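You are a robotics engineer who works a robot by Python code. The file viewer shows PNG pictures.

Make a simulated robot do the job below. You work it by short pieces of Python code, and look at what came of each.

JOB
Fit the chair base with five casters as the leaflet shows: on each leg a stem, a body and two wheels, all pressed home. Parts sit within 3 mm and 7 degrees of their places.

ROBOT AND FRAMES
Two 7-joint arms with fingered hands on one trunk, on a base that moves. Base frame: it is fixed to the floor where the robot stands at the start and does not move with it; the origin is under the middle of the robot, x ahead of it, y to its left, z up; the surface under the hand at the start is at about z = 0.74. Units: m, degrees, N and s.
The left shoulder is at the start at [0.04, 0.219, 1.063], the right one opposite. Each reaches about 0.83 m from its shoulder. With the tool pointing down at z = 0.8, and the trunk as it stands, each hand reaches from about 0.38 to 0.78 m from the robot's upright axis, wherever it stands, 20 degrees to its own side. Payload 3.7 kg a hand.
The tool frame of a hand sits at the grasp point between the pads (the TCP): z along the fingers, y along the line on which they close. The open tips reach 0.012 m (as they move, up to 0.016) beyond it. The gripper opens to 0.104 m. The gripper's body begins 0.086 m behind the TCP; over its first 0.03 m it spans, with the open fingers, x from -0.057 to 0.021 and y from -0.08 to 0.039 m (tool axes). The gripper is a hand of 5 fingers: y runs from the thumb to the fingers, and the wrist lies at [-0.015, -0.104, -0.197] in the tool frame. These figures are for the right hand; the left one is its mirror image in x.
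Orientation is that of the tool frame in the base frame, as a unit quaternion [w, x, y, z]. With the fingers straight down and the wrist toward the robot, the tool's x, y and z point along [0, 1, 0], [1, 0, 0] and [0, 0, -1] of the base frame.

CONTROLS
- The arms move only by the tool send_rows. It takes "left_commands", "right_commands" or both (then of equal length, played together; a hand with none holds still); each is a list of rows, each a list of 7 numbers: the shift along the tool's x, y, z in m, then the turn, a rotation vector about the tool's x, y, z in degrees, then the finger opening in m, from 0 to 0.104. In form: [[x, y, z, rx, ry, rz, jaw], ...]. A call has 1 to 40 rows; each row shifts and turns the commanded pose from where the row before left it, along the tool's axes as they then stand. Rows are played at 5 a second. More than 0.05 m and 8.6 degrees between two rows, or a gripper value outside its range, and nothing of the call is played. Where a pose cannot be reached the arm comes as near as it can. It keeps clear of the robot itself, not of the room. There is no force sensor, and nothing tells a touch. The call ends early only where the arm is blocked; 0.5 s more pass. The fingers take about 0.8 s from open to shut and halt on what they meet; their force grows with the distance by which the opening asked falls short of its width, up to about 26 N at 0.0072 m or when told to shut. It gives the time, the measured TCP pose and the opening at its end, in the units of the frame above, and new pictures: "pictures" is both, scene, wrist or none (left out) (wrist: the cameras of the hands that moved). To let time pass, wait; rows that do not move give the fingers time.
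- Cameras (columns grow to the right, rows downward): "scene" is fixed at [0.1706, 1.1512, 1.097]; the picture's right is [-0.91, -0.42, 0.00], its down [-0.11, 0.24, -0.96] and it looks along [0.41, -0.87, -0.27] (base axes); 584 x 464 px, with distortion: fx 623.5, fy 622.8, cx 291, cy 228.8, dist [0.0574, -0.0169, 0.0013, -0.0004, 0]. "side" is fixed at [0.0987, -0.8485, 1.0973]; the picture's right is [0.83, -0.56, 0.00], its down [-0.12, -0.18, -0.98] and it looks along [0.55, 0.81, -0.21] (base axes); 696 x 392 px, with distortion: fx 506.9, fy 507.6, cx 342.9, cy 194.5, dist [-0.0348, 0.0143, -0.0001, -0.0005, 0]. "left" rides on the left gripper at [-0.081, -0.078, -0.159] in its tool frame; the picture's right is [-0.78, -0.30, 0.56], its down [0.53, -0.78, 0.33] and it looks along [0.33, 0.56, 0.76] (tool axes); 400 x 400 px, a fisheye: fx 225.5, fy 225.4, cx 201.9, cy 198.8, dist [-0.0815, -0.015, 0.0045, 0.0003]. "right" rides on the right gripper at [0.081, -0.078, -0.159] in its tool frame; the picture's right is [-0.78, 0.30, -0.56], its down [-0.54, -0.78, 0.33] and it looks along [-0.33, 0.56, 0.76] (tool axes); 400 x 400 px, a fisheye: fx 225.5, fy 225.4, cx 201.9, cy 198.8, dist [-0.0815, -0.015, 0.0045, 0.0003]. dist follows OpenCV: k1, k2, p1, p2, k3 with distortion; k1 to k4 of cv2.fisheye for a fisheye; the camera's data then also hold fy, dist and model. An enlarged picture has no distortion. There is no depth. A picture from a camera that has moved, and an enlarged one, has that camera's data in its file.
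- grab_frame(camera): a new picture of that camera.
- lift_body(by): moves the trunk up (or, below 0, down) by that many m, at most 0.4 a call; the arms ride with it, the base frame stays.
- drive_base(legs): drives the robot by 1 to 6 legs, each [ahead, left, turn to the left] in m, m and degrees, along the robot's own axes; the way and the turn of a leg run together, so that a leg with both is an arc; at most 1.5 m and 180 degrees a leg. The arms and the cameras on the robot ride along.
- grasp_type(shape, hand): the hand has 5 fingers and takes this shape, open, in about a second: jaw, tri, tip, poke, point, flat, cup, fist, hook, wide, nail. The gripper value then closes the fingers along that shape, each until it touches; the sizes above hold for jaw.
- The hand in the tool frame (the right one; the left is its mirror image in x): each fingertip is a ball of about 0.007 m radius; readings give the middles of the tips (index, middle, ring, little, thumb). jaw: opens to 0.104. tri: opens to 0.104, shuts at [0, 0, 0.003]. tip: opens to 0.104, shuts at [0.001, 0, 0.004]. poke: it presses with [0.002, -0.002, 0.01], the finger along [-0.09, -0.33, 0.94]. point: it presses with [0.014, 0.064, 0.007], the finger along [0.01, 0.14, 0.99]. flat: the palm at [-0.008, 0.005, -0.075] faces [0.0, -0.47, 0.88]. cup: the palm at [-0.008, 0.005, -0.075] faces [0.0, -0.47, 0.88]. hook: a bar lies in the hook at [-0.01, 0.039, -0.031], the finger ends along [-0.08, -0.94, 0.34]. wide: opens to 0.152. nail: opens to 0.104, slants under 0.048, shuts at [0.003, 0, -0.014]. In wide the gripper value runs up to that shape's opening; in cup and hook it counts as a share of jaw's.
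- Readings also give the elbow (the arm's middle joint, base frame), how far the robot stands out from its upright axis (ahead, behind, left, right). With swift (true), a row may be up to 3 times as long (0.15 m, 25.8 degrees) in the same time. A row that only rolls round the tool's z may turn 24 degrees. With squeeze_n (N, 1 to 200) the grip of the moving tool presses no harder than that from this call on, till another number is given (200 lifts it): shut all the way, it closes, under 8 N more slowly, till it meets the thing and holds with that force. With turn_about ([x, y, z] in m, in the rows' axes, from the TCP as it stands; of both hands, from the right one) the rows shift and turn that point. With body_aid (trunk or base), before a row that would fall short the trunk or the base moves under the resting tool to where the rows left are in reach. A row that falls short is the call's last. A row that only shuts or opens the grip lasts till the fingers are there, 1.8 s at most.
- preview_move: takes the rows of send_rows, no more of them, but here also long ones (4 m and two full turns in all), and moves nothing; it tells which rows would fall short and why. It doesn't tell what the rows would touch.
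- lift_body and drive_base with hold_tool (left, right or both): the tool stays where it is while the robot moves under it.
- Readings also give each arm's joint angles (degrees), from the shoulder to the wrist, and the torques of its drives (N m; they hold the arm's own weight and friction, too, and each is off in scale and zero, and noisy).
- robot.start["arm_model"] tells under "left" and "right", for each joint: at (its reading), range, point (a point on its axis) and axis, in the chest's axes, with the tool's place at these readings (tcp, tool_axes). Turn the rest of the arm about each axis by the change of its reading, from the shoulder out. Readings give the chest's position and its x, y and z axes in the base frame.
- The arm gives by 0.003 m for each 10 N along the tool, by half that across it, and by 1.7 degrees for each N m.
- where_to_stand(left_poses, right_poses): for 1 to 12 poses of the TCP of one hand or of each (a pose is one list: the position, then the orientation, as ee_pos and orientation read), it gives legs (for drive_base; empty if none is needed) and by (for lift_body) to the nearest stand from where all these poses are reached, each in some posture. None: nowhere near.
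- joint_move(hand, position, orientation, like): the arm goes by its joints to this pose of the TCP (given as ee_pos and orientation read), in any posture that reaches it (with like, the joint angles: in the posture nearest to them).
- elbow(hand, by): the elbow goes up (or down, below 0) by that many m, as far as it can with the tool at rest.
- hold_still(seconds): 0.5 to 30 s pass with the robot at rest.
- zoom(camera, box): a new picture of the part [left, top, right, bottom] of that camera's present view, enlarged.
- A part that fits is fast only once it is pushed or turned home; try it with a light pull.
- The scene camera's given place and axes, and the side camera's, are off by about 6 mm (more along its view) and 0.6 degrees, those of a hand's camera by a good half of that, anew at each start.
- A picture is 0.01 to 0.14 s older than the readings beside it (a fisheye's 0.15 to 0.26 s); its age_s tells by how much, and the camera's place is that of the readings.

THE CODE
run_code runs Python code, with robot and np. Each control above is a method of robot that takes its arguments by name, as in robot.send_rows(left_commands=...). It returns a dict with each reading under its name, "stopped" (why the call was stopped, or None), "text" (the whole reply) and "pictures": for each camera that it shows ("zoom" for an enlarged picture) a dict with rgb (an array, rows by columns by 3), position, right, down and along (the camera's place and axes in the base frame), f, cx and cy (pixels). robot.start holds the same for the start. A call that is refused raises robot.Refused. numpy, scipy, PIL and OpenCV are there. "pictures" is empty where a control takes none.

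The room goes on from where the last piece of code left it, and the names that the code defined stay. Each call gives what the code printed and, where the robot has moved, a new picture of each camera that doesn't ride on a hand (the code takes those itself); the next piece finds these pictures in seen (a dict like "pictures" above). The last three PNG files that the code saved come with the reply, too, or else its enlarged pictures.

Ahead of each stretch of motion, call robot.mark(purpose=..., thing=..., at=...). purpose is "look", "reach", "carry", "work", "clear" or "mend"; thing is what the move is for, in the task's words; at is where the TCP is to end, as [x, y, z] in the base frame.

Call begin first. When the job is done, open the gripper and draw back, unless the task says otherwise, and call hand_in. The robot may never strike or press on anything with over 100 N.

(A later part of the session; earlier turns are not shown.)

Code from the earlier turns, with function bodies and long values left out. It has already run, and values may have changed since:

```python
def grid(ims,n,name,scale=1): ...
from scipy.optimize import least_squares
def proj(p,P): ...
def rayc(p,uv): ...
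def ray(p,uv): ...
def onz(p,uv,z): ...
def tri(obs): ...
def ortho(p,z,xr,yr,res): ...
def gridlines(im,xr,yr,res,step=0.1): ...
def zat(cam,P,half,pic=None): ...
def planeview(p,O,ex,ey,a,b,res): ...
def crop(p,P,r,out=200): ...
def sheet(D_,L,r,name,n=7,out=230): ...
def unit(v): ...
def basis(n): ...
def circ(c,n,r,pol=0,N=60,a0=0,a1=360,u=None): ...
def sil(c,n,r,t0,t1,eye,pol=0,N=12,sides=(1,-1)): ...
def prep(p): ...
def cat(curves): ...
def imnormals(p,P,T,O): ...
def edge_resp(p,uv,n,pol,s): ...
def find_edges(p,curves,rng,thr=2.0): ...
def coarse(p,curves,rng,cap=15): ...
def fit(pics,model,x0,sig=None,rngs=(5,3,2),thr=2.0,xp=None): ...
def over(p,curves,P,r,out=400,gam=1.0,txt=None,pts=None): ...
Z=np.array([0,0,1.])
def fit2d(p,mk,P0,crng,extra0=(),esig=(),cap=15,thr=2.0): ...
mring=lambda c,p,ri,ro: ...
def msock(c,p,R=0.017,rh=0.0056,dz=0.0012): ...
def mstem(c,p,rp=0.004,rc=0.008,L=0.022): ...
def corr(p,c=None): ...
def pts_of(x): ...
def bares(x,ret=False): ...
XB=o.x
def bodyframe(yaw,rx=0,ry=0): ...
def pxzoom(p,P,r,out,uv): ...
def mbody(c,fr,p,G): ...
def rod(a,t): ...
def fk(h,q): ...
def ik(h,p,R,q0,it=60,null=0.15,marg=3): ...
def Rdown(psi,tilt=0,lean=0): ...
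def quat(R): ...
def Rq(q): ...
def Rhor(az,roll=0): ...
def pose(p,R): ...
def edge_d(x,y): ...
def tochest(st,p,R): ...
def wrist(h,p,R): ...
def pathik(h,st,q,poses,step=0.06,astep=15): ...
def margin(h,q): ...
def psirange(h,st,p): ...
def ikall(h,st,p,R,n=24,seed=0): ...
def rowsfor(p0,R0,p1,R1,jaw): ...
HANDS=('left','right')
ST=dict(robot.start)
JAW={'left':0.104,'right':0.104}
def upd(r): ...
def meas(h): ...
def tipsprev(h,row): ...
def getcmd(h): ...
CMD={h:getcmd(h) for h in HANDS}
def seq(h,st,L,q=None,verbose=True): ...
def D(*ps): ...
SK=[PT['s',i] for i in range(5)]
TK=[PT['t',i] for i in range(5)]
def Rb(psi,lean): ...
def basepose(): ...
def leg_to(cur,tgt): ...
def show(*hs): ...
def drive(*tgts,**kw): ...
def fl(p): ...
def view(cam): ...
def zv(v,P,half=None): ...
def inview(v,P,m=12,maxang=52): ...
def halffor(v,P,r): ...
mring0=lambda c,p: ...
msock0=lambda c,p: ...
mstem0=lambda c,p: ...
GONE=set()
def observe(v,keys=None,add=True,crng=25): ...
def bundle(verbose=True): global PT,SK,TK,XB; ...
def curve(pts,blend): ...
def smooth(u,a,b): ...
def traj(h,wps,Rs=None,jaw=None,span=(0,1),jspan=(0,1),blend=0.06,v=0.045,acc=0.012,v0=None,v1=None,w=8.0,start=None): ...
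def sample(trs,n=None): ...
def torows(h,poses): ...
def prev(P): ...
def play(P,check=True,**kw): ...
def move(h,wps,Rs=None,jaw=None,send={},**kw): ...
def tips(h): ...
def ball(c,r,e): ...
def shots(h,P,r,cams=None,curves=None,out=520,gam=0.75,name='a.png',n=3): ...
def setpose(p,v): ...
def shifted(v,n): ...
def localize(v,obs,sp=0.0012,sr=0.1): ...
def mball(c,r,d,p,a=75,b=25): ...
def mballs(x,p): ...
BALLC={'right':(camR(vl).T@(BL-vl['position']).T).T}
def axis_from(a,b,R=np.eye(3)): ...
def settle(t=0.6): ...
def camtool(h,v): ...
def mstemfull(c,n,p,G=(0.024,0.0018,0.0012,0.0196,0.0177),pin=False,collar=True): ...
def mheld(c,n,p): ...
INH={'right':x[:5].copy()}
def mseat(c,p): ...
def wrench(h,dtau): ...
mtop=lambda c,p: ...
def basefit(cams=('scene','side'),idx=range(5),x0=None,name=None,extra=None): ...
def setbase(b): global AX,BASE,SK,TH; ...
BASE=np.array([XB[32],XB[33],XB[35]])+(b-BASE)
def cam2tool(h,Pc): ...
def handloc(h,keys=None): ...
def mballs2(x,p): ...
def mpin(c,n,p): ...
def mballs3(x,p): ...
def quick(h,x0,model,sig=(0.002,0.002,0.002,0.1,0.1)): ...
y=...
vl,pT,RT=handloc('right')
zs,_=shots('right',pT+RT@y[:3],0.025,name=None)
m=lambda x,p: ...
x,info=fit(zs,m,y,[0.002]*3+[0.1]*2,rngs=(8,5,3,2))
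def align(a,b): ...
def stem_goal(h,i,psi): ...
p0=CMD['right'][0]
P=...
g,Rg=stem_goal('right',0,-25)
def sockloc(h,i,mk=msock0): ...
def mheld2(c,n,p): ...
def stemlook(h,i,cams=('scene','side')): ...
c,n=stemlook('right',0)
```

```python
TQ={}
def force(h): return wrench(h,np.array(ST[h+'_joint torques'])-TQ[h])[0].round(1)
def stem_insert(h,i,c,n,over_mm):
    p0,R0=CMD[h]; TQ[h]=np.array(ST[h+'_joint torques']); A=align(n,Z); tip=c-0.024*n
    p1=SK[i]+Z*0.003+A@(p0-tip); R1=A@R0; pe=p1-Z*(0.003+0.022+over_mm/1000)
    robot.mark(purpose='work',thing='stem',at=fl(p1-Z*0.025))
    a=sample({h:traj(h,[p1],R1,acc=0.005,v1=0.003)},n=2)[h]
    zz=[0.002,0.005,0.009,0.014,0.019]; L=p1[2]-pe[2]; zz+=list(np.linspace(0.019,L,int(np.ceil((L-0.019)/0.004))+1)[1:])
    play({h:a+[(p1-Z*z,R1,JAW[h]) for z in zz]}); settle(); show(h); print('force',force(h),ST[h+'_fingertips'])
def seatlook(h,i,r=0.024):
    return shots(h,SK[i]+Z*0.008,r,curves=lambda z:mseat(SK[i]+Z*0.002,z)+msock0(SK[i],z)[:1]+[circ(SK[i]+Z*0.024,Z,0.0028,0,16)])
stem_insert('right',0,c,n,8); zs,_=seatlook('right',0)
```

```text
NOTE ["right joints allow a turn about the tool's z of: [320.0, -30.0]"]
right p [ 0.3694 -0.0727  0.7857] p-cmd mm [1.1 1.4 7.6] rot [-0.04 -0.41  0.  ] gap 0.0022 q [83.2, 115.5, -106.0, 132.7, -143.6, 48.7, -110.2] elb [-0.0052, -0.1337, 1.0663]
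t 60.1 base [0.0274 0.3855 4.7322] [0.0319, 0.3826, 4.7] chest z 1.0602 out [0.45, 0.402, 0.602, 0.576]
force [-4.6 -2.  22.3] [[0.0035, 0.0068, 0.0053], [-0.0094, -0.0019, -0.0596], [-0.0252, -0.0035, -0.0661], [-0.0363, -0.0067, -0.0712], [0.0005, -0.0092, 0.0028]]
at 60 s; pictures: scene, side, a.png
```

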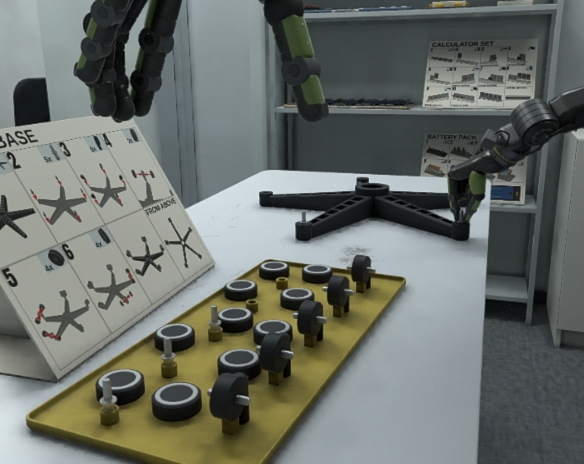

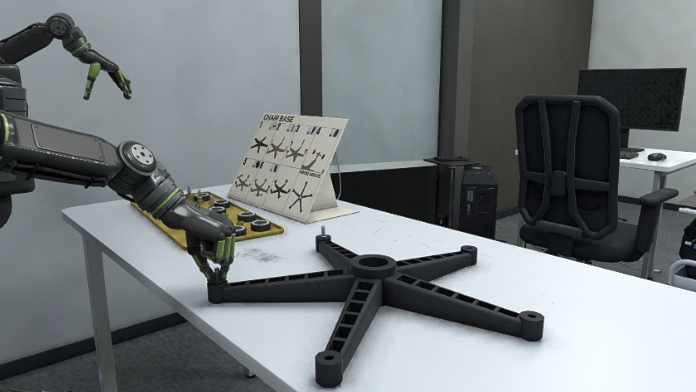

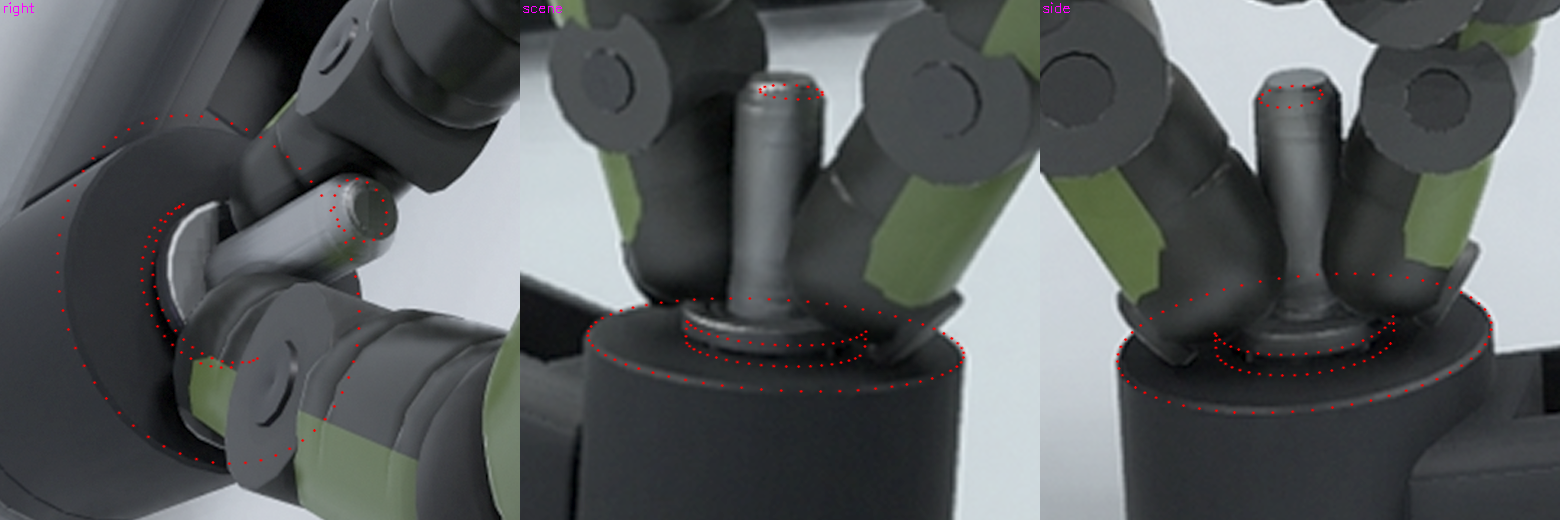

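```python
p0,R0=CMD['right']; move('right',[p0-Z*0.005],v=0.003,acc=0.003); settle(); show('right'); print(force('right'),ST['right_fingertips']); zs,_=seatlook('right',0)
```

```text
NOTE ["right joints allow a turn about the tool's z of: [310.0, -30.0]"]
right p [ 0.3693 -0.0724  0.7854] p-cmd mm [ 1.   1.7 12.3] rot [-0.1  -0.72  0.  ] gap 0.0024 q [83.1, 115.4, -106.2, 132.6, -144.1, 48.4, -109.8] elb [-0.0052, -0.1337, 1.0663]
t 60.7 base [0.0263 0.3848 4.7322] [0.032, 0.3826, 4.7] chest z 1.0597 out [0.45, 0.402, 0.603, 0.575]
[-6.9 -3.3 34.2] [[0.0035, 0.0068, 0.0053], [-0.0094, -0.0019, -0.0596], [-0.0252, -0.0035, -0.0661], [-0.0363, -0.0067, -0.0712], [0.001, -0.0101, 0.0022]]
at 61 s; pictures: scene, side, a.png
```

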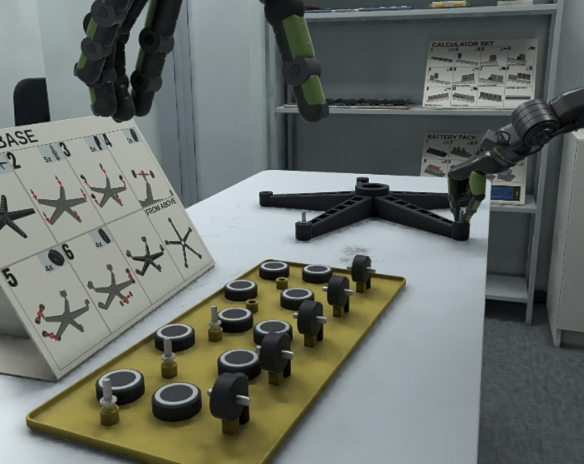

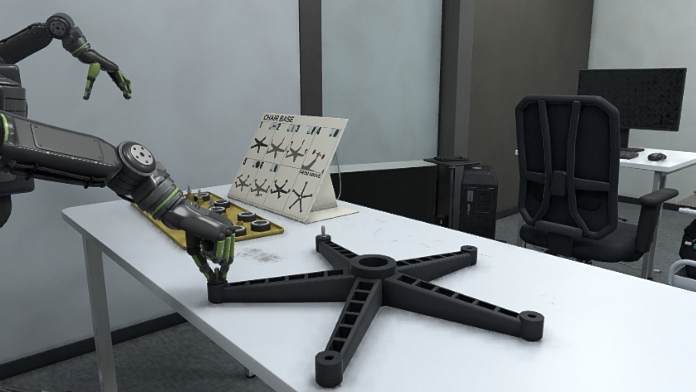

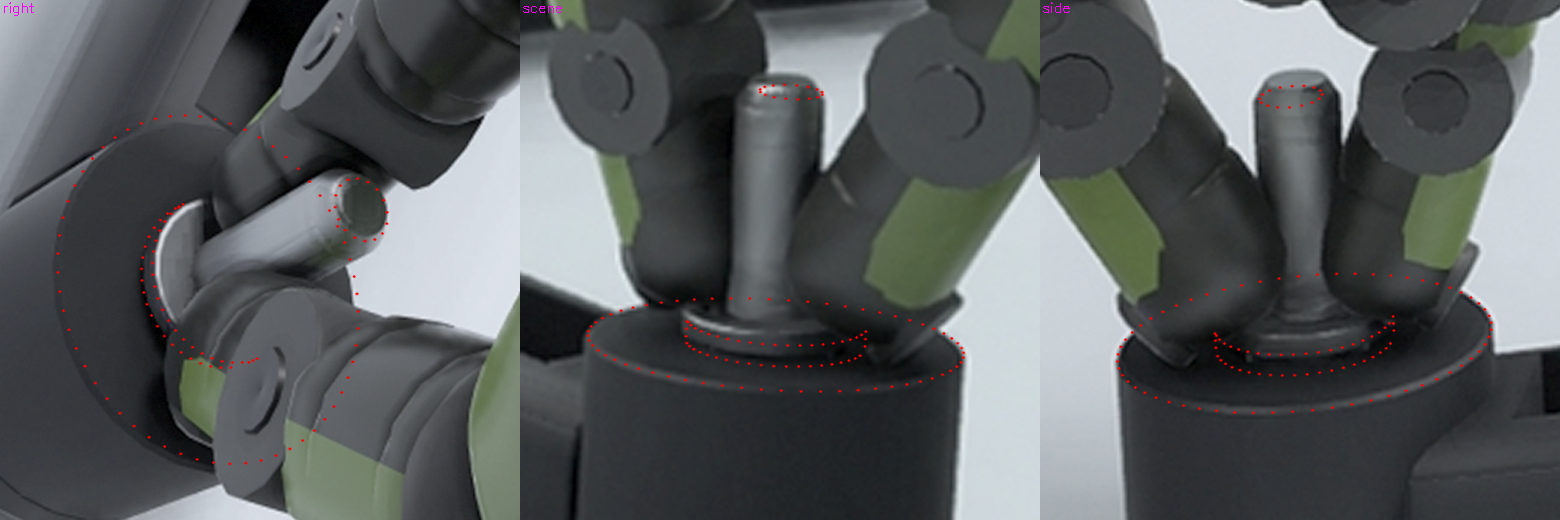

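```python
p0,R0=CMD['right']; lat=np.array([0.0007,0.0005,0])
robot.mark(purpose='work',thing='stem',at=fl(p0+Z*0.016))
play({'right':[(p0+Z*0.006,R0,0.0),(p0+Z*0.012+lat,R0,0.008),(p0+Z*0.015+lat,R0,0.016),(p0+Z*0.0175+lat,R0,0.016)]})
p1=CMD['right'][0]; play({'right':[(p1,R0,0.0)]},check=False,squeeze_n=200); show('right'); print(ST['right_fingertips'],force('right'))
play({'right':[(p1-Z*z,R0,0.0) for z in (0.003,0.006,0.009,0.012)]}); settle(); show('right'); print(force('right'),ST['right_fingertips']); zs,_=seatlook('right',0)
```

```text
NOTE ["right joints allow a turn about the tool's z of: [320.0, -30.0]"]
NOTE ["right joints allow a turn about the tool's z of: [320.0, -30.0]"]
right p [ 0.3698 -0.0745  0.7907] p-cmd mm [ 0.8 -0.9  0.1] rot [ 0.08  0.07 -0.16] gap 0.0027 q [82.4, 116.0, -104.2, 133.1, -142.0, 49.3, -111.1] elb [-0.0071, -0.1328, 1.0743]
t 63.5 base [0.0295 0.3814 4.7379] [0.032, 0.3826, 4.7] chest z 1.0594 out [0.452, 0.401, 0.6, 0.577]
[[0.0036, 0.0025, 0.0031], [-0.0091, -0.0031, -0.0521], [-0.0249, -0.0063, -0.0603], [-0.036, -0.0075, -0.0658], [-0.003, -0.0006, -0.0003]] [ 0.9 -3.3 -1.8]
NOTE ["right joints allow a turn about the tool's z of: [320.0, -30.0]"]
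right p [ 0.3724 -0.0749  0.7823] p-cmd mm [ 3.4 -1.3  3.7] rot [ 0.09 -0.6  -0.09] gap 0.0 q [82.4, 115.0, -106.1, 132.3, -144.7, 48.1, -109.0] elb [-0.0023, -0.1361, 1.0694]
t 64.8 base [0.0296 0.3818 4.7608] [0.032, 0.3826, 4.8] chest z 1.0595 out [0.452, 0.401, 0.6, 0.579]
[ 7.5 -4.3  8.8] [[0.0042, -0.0057, -0.0008], [-0.0089, -0.0015, -0.0561], [-0.0252, -0.0058, -0.0639], [-0.036, -0.0066, -0.0698], [-0.0065, 0.006, -0.0024]]
at 65 s; pictures: scene, side, a.png
```

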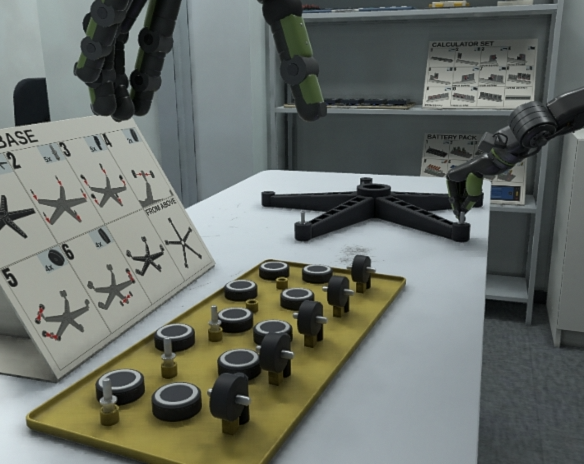

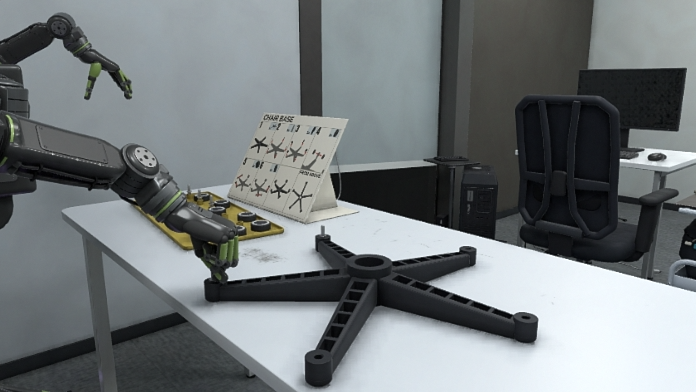

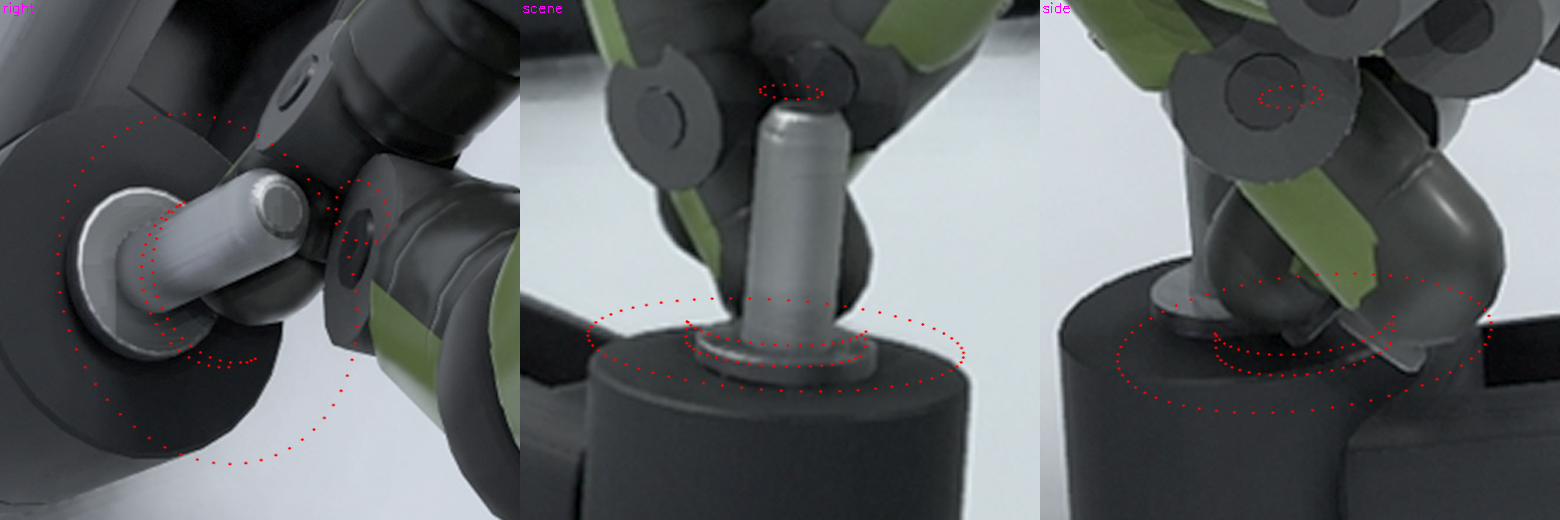

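```python
p0,R0=CMD['right']; robot.mark(purpose='mend',thing='stem',at=fl(p0+Z*0.045))
play({'right':[(p0+Z*z-R0[:,0]*s,R0,0.0) for z,s in ((0.005,0.0005),(0.012,0.002),(0.024,0.002),(0.038,0.001),(0.048,0.0))]})
r=upd(robot.grasp_type(shape='poke',hand='right')); settle(); show('right'); print(ST['right_fingertips'])
def basefind(name='b.png'):
    """coarse per-socket search, then planar fit"""
    obs=[]
    for cam in ('scene','side'):
        v=view(cam)
        for i in range(5):
            if inview(v,SK[i]):
                z=zv(v,SK[i],{'scene':60,'side':70}[cam]); sh,sc=coarse(z,mtop(SK[i],z),70,8)
                if sc>0.4: obs.append((z,i,proj(z,SK[i])[0]+sh))
    def sk(x,i): a=x[2]-i*2*np.pi/5; return np.array([x[0]+XB[34]*np.cos(a),x[1]+XB[34]*np.sin(a),XB[36]])
    o=least_squares(lambda x:np.concatenate([proj(z,sk(x,i))[0]-uv for z,i,uv in obs]),BASE,loss='cauchy',f_scale=2,x_scale=1e-3); print(len(obs),o.fun.round(0))
    b0=BASE.copy(); setbase(o.x); setbase(basefit(name=name)); print('total',(BASE[:2]-b0[:2])*1000,np.degrees(BASE[2]-b0[2]),'from start',(BASE[:2]-XB[32:34])*1000,np.degrees(BASE[2]-XB[35]))
basefind()
zs,_=shots('right',SK[0]+Z*0.028,0.04,curves=lambda z:mstem0(SK[0]+Z*0.002,z)+msock0(SK[0],z)[:1])
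```

```text
NOTE ["right joints allow a turn about the tool's z of: [320.0, -30.0]"]
right p [ 0.3684 -0.0743  0.8255] p-cmd mm [-0.6 -0.7 -1.1] rot [ 0.2  -0.13 -0.09] gap 0.0 q [82.1, 118.2, -95.5, 135.0, -132.4, 53.2, -117.3] elb [-0.0197, -0.1304, 1.0755]
t 67.9 base [0.0299 0.3833 4.7437] [0.032, 0.3826, 4.7] chest z 1.0591 out [0.451, 0.401, 0.6, 0.569]
[[0.0025, 0.0019, 0.0044], [-0.0092, -0.0029, -0.0456], [-0.0247, -0.0071, -0.0486], [-0.0376, -0.0091, -0.0541], [0.0126, -0.0001, -0.0372]]
10 [ 2. -0.  0. -0.  1. -0. -0. -1. -0. -1.  1. -1.  0. -0.  0. -1. -1.  0.  0. -0.]
base moved mm/deg [-0.2   0.13] 0.08 n 694 760 0.38
total [-9.2264  6.3086] -1.146819019506135 from start [-5.9512  6.9577] -3.237259819895628
at 68 s; pictures: scene, side, b.png, a.png
```

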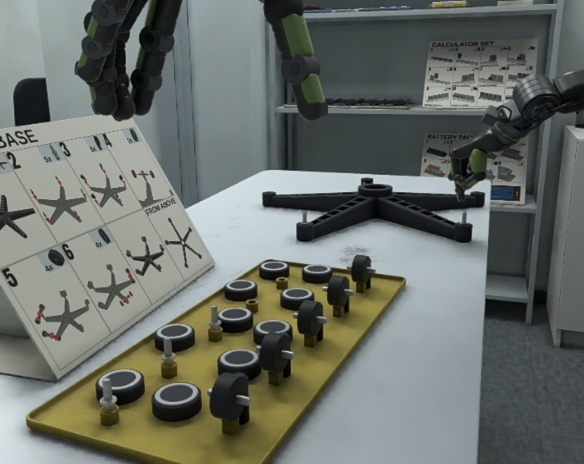

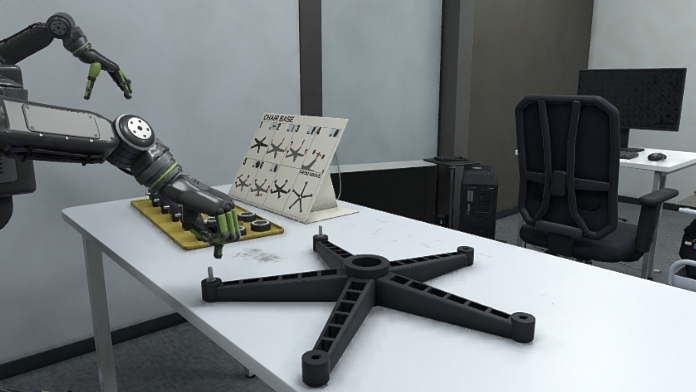

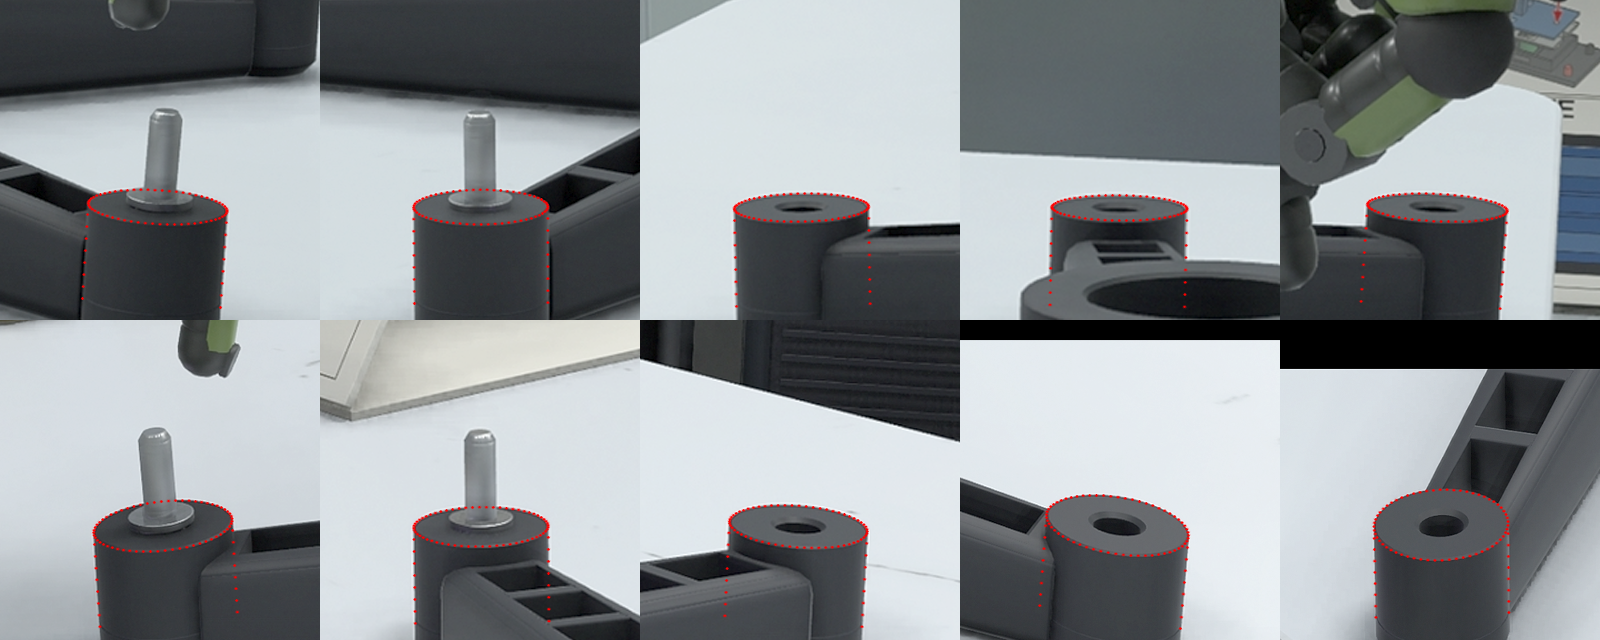

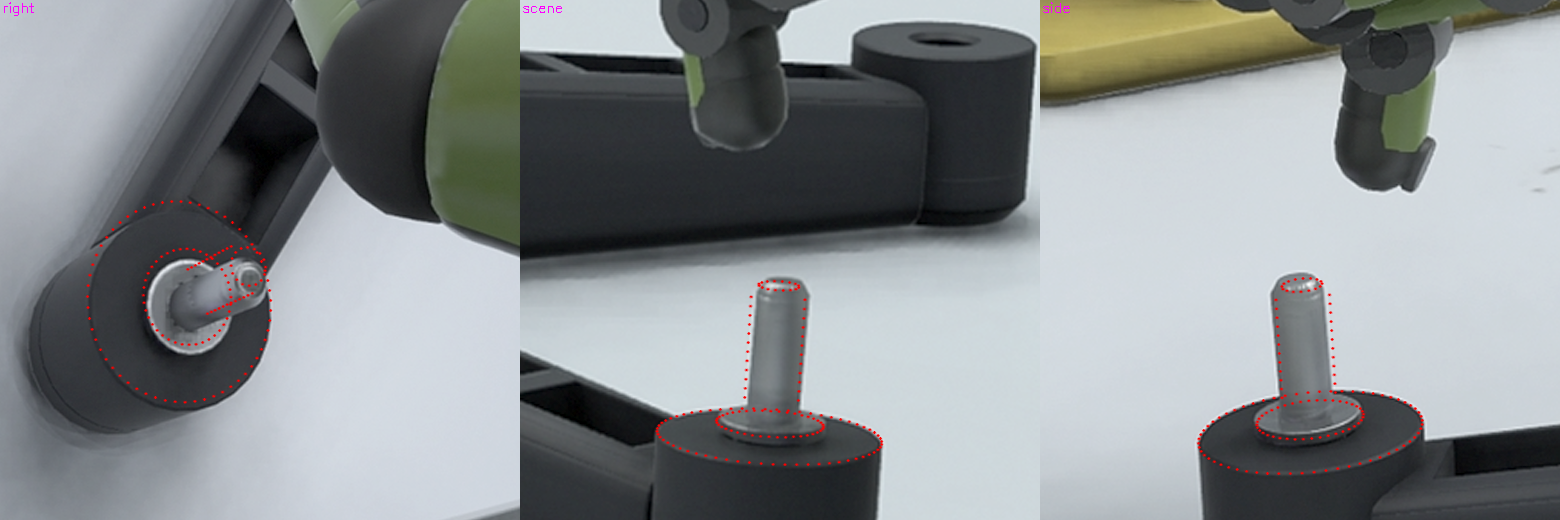

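```python
pR,RR=meas('right'); t0_=tips('right')[0]+Z*0.0036
mb=lambda x,p:[circ(x,unit(x-p['position']),0.0066,0,24,-80,80,-Z)]
x,info=fit(zs[1:],mb,t0_,[0.0012,0.0012,0.002],rngs=(8,5,3,2)); print((x-t0_)*1000,info['n'],info['tot'],info['med'])
top=SK[0]+Z*0.024
d=top+Z*0.0066-x; print(d*1000)
p0,R0=CMD['right']; TQ['right']=np.array(ST['right_joint torques'])
robot.mark(purpose='work',thing='stem',at=fl(p0+d))
a=sample({'right':traj('right',[p0+d+Z*0.008,p0+d+Z*0.002],acc=0.006,v1=0.003,blend=0.004)})['right']
play({'right':a+[(p0+d-Z*z,R0,JAW['right']) for z in (0.001,0.004,0.007,0.010,0.012)]}); settle(); show('right'); print(force('right'),ST['right_fingertips']); zs,_=seatlook('right',0,0.03)
```

```text
[0.1877 0.1653 0.9247] 40 48 0.27648945358621935
[ -9.5202  14.5953 -17.3982]
NOTE ["right joints allow a turn about the tool's z of: [320.0, -30.0]"]
right p [ 0.3629 -0.0584  0.8075] p-cmd mm [ 3.5  0.6 10.3] rot [-0.28 -1.1   0.16] gap 0.0 q [81.7, 117.6, -101.1, 137.5, -141.6, 52.0, -110.0] elb [-0.0155, -0.129, 1.0753]
t 70.2 base [0.0278 0.3839 4.7322] [0.032, 0.3826, 4.7] chest z 1.0594 out [0.45, 0.402, 0.602, 0.572]
[ 2.  -5.  28.2] [[0.0038, -0.001, 0.0031], [-0.0089, -0.0043, -0.0461], [-0.0251, -0.0065, -0.0552], [-0.0376, -0.0088, -0.062], [0.0077, -0.0035, -0.0413]]
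at 70 s; pictures: scene, side, a.png
```

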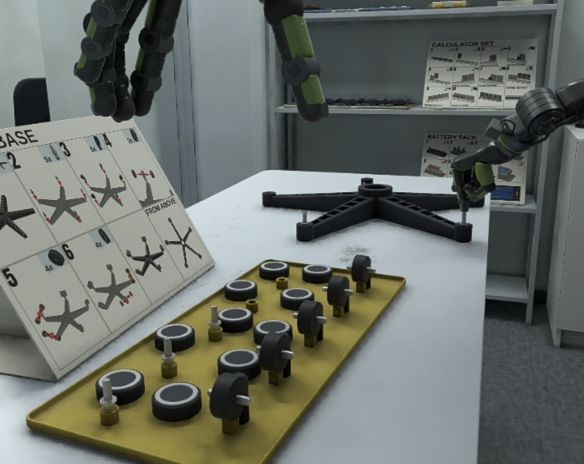

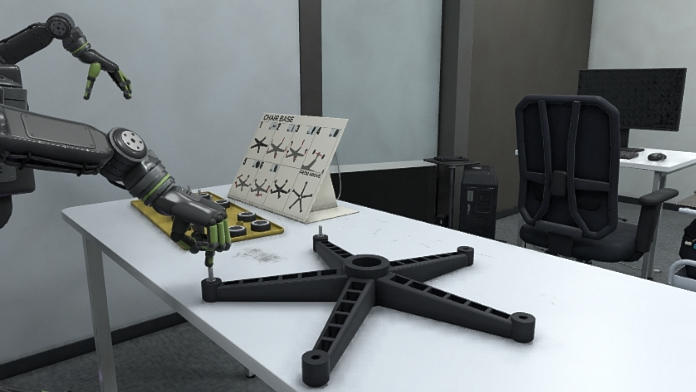

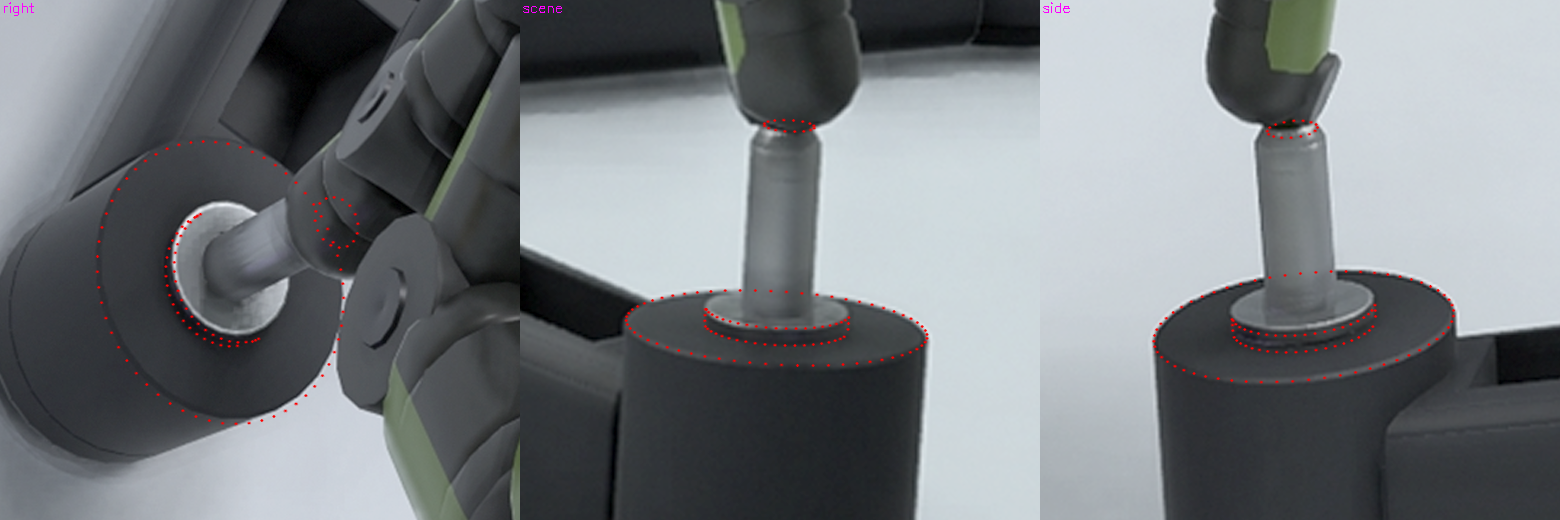

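```python
def collar_height(i,cams=('scene','side'),ims=None):
    out=[]
    for cam in cams:
        v=view(cam)
        if not inview(v,SK[i]): continue
        z=zv(v,SK[i]+Z*0.01)
        m1=lambda x,p: mtop(SK[i]+x[0]*p['right']+x[1]*Z,p)
        a,i1=fit([z],m1,[0,0],[0.002,0.002],rngs=(5,3,2),thr=1.5)
        def m2(x,p):
            c=SK[i]+x[0]*p['right']+x[1]*Z; e=p['position']
            return [circ(c,Z,0.0079,-1,40,-130,130,e-c),sil(c,Z,0.004,0.008,0.018,e,0,8)]
        b,i2=fit([z],m2,a+[0,0.0023],[0.002,0.002],rngs=(6,3,2))
        out.append(((b-a)*1000).round(2).tolist())
        if ims is not None: ims.append(over(z,m1(a,z)+m2(b,z),SK[i]+Z*0.008,0.02,400,0.7,txt='ABCDE'[i]))
    return out
ims=[]
for i in (0,1): print(i,collar_height(i,ims=ims))
grid(ims,4,'a.png')
```

```text
0 [[-0.2, 2.05], [-0.13, 2.8]]
1 [[-0.14, 2.27], [-0.01, 2.47]]
at 70 s; pictures: a.png
```

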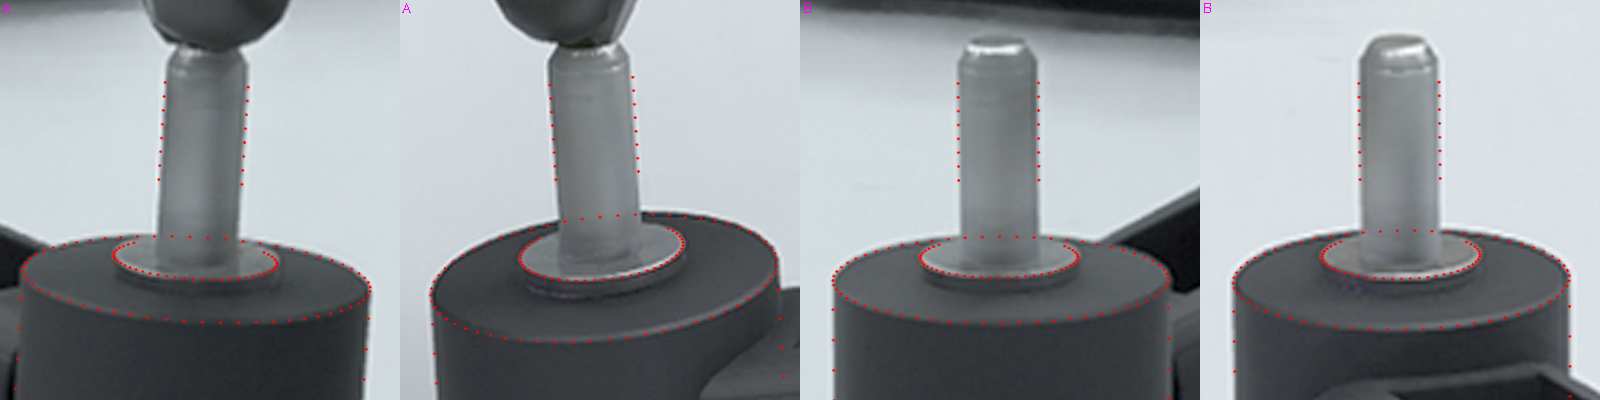

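```python
p0,R0=CMD['right']; robot.mark(purpose='clear',thing='stem',at=fl(p0+Z*0.06))
move('right',[p0+Z*0.06],acc=0.012); settle(); setbase(basefit())
ims=[]
for i in (0,1): print(i,collar_height(i,ims=ims))
def pinfit(i,h=None):
    zs=shots(h,SK[i]+Z*0.012,0.03,cams=('scene','side'),name=None)[0]
    if h:
        z,pT,RT=sockloc(h,i,mtop); zs=[z]+zs
    def m(x,p):
        c=SK[i]+x[:3]; n=unit([x[3],x[4],1]); e=p['position']
        return [circ(c,n,0.0079,-1,40,-130,130,e-c),sil(c,n,0.004,0.008,0.019,e,0,10),circ(c+n*0.022,n,0.0026,0,16)]
    x,info=fit(zs,m,[0,0,0.0023,0,0],[0.001]*3+[0.03]*2,rngs=(6,3,2)); print('pin','ABCDE'[i],(x[:3]*1000).round(2),np.degrees(x[3:]).round(1),info['n'],info['tot'],round(info['med'],2))
    return [over(z,m(x,z),SK[i]+Z*0.01,0.022,400,0.7) for z in zs]
ims+=pinfit(0,'right')+pinfit(1)
grid(ims,4,'a.png')
```

```text
NOTE ["right joints allow a turn about the tool's z of: [70.0, -30.0]"]
base moved mm/deg [ 0. -0.] -0.0 n 696 760 0.38
0 [[-0.18, 2.17], [-0.05, 2.71]]
1 [[-0.14, 2.29], [-0.01, 2.39]]
socket in hand cam [-0.3 -1.2  0.7] 72 76 0.21
pin A [0.13 0.08 2.28] [-0.2  2.4] 220 228 0.31
pin B [0.1  0.13 2.19] [-0.   0.6] 149 152 0.29
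at 72 s; pictures: scene, side, a.png
```

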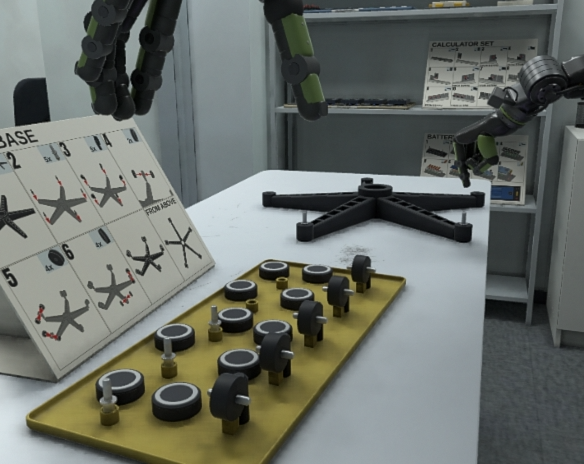

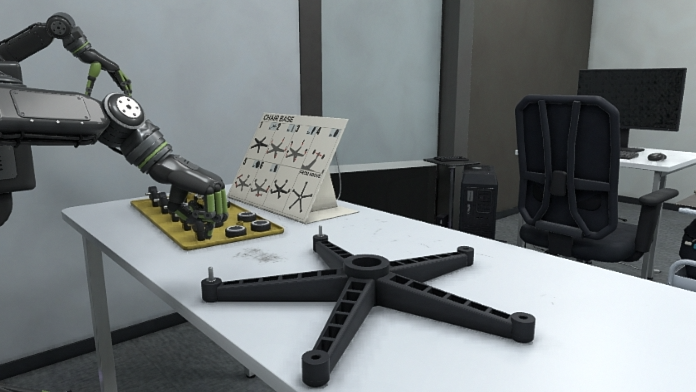

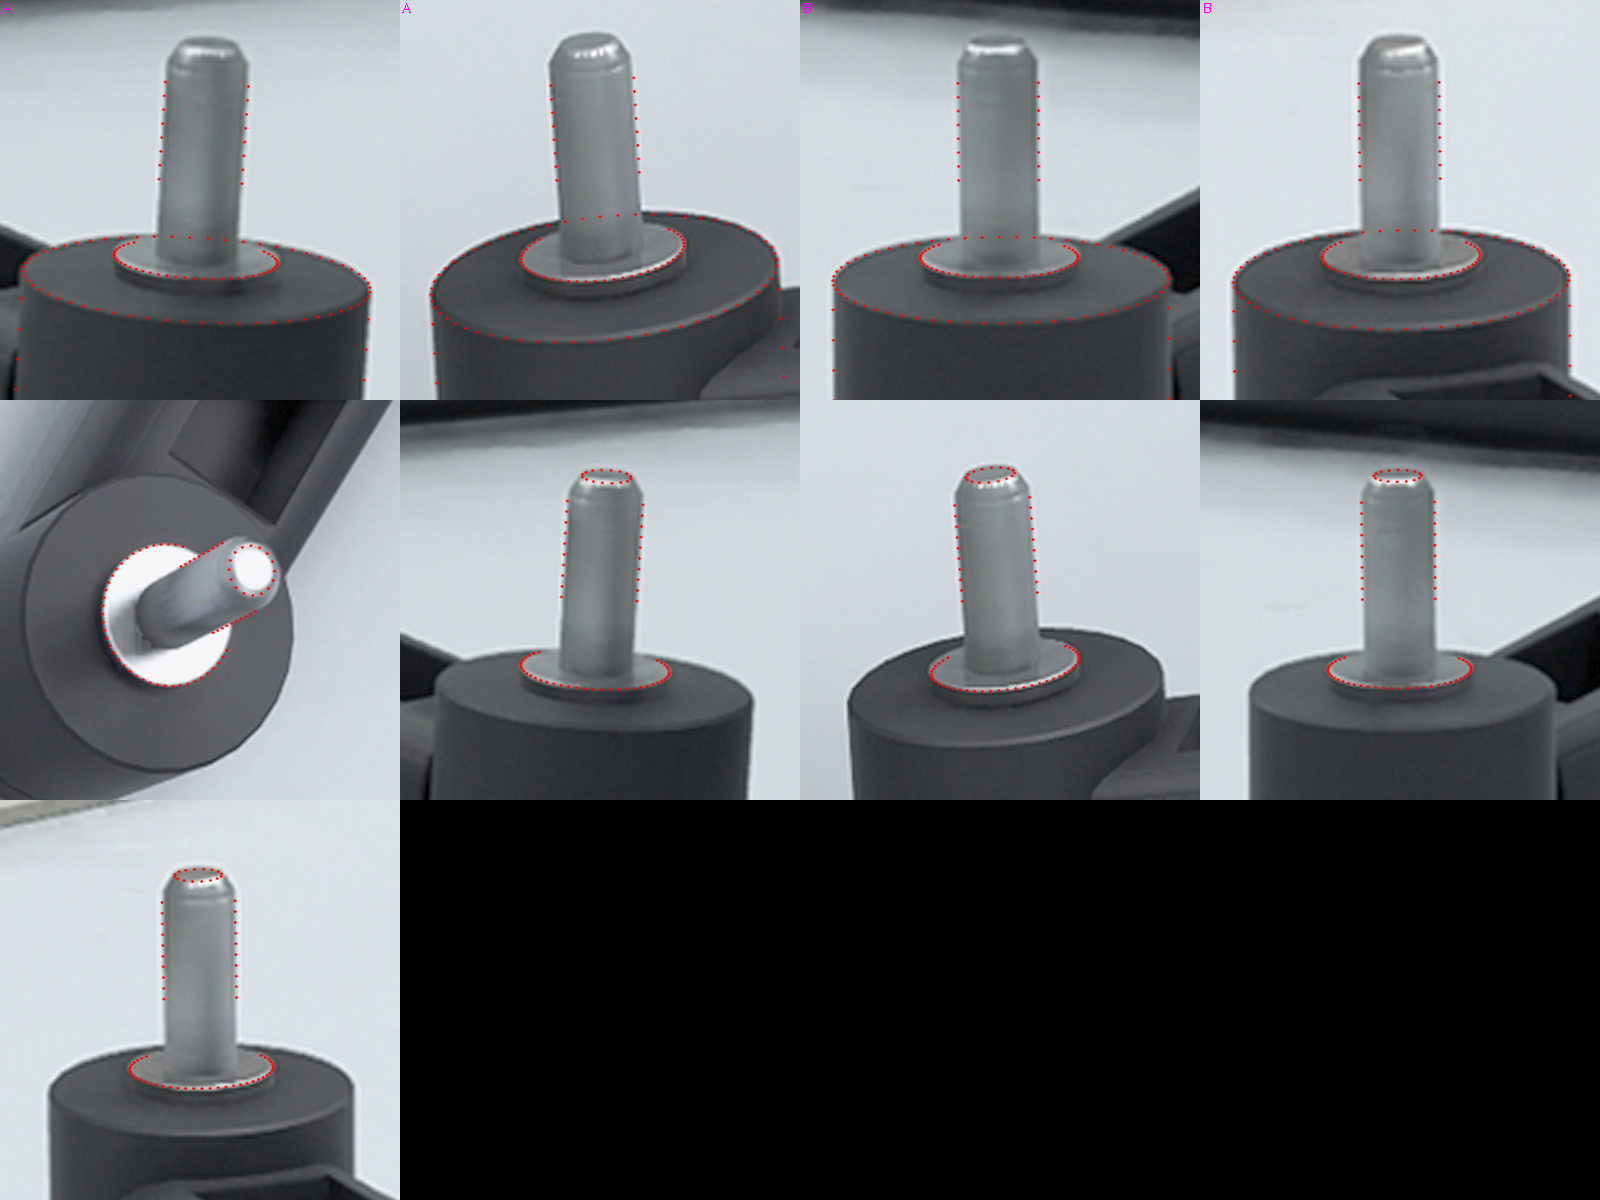

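```python
robot.mark(purpose='reach',thing='stem',at=fl(TK[2]+Z*0.008))
r=upd(robot.grasp_type(shape='tri',hand='right')); JAW['right']=0.104
TRI={'right':np.array([-0.0016,0.0018,0.0079])}
def stem_hover(h,k,psi): R=Rdown(psi); return TK[k]-R@TRI[h]+Z*0.026,R
g,Rg=stem_hover('right',2,25)
move('right',[[0.52,0.12,0.885],np.r_[g[:2],0.87],g],Rg,0.026,span=(0,0.8),jspan=(0,0.7),blend=[0.15,0.05]); settle(); show('right')
vl,pT,RT=handloc('right'); print('stem in tool',RT.T@(TK[2]-pT)*1000,'true-cmd',(pT-CMD['right'][0])*1000)
zs,_=shots('right',TK[2]+Z*0.022,0.035,name=None); setpose(zs[0],vl)
BT=cam2tool('right',BALLC['right'])
grid([over(z,[ball(pT+RT@b,0.0068,z['position']) for b in BT]+mstem0(TK[2],z),TK[2]+Z*0.022,0.035,500,0.7) for z in zs],3,'a.png')
```

```text
NOTE ["right joints allow a turn about the tool's z of: [70.0, -30.0]"]
right p [0.5667 0.5232 0.8046] p-cmd mm [ 0.5  0.9 -1.2] rot [-0.06 -0.1  -0.25] gap 0.0252 q [83.6, 6.6, -91.9, 81.0, -128.3, 66.5, -117.5] elb [0.4052, 0.1787, 1.0229]
t 77.5 base [0.032  0.386  4.7437] [0.032, 0.3827, 4.7] chest z 1.0589 out [0.606, 0.4, 0.603, 0.293]
loc right [1.6 0.8 0.9] [-0.01  0.08 -0.04] rms 0.03 8
stem in tool [-2.9636  0.2981 32.1637] true-cmd [ 0.7256  1.8309 -1.7365]
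at 77 s; pictures: scene, side, a.png
```

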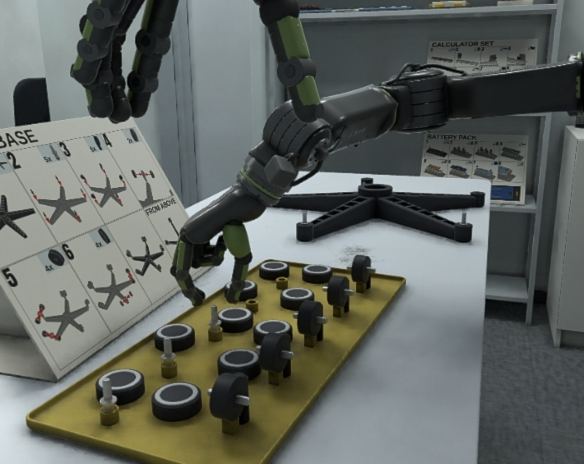

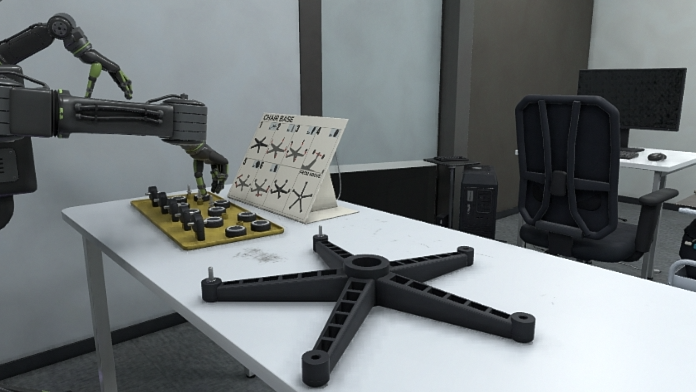

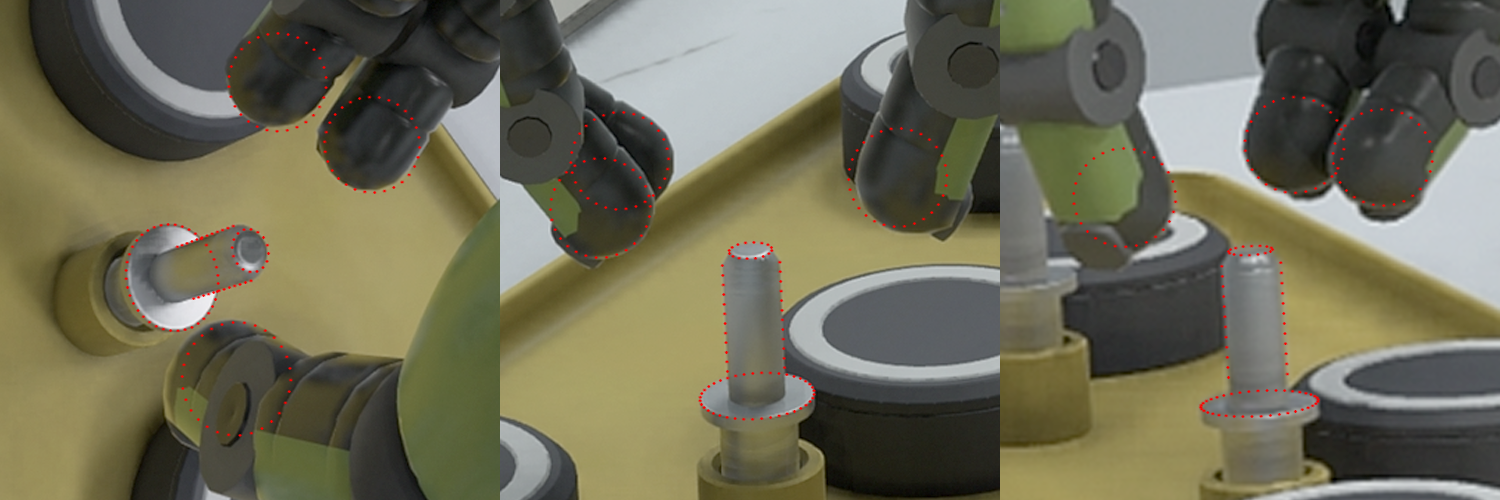

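```python
def stem_down(h,k,pT,RT,gain=0.85):
    p0,R0=CMD[h]; d=TK[k]-(pT+RT@TRI[h]); nom=np.array([0,0,-0.026]); g=p0+nom+gain*(d-nom)
    return traj(h,[np.r_[g[:2],p0[2]-0.008],g],acc=0.006,blend=0.004)
def shut(hs,n): return play({h:[(*CMD[h],0.0)] for h in hs},check=False,squeeze_n=n)
def heldfit(h,x0,cams=('scene','side'),name='a.png',rngs=(14,9,5,3,2),loc=None):
    vl,pT,RT=loc or handloc(h); P=pT+RT@np.array(x0[:3])-Z*0.008
    zs=shots(h,P,0.028,cams=(h,)+tuple(cams),name=None)[0]; setpose(zs[0],vl)
    m=lambda x,p: mheld(pT+RT@x[:3],RT@unit([x[3],x[4],-1]),p)
    x,info=fit(zs,m,x0,[0.003]*3+[0.1]*2,rngs=rngs); print('in hand',x,info['n'],info['tot'],round(info['med'],2))
    grid([over(z,m(x,z),P,0.028,520,0.8) for z in zs],3,name); return x
play(sample({'right':stem_down('right',2,pT,RT)})); shut(['right'],12); settle(0.4); GONE.add(('t',2)); print(ST['right_fingertips'])
robot.mark(purpose='carry',thing='stem',at=fl(SK[4]+Z*0.038))
p0,R0=CMD['right']; move('right',[p0+Z*0.014+R0[:,1]*0.001,p0+Z*0.026+R0[:,1]*0.001],acc=0.005,v=0.008); settle(); show('right'); print(ST['right_fingertips'])
x=heldfit('right',[-0.001,0.0100,0.007,0,0])
```

```text
NOTE ["right joints allow a turn about the tool's z of: [70.0, -30.0]"]
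NOTE ["right joints allow a turn about the tool's z of: [70.0, -30.0]"]
[[0.0087, 0.0107, 0.0043], [-0.0096, 0.0013, 0.0019], [-0.025, -0.0074, -0.0569], [-0.0364, -0.0077, -0.0638], [0.0, -0.0033, 0.0024]]
NOTE ["right joints allow a turn about the tool's z of: [80.0, -30.0]"]
right p [0.5666 0.5201 0.8071] p-cmd mm [ 0.1 -1.1 -0.2] rot [-0.06 -0.1  -0.25] gap 0.0001 q [84.1, 6.9, -92.0, 81.5, -127.9, 66.6, -117.4] elb [0.4023, 0.1768, 1.0255]
t 81.8 base [0.0321 0.3861 4.7437] [0.032, 0.3827, 4.7] chest z 1.0589 out [0.594, 0.4, 0.603, 0.295]
[[0.01, 0.0088, 0.0036], [-0.0096, 0.0013, 0.0019], [-0.0246, -0.0038, -0.0665], [-0.0374, -0.0055, -0.0698], [0.0011, -0.0032, 0.0022]]
loc right [-0.7 -2.6  1. ] [-0.05 -0.   -0.06] rms 0.05 5
in hand [ 0.0008  0.0077  0.0062 -0.0062 -0.0635] 91 206 0.4
at 82 s; pictures: scene, side, a.png
```

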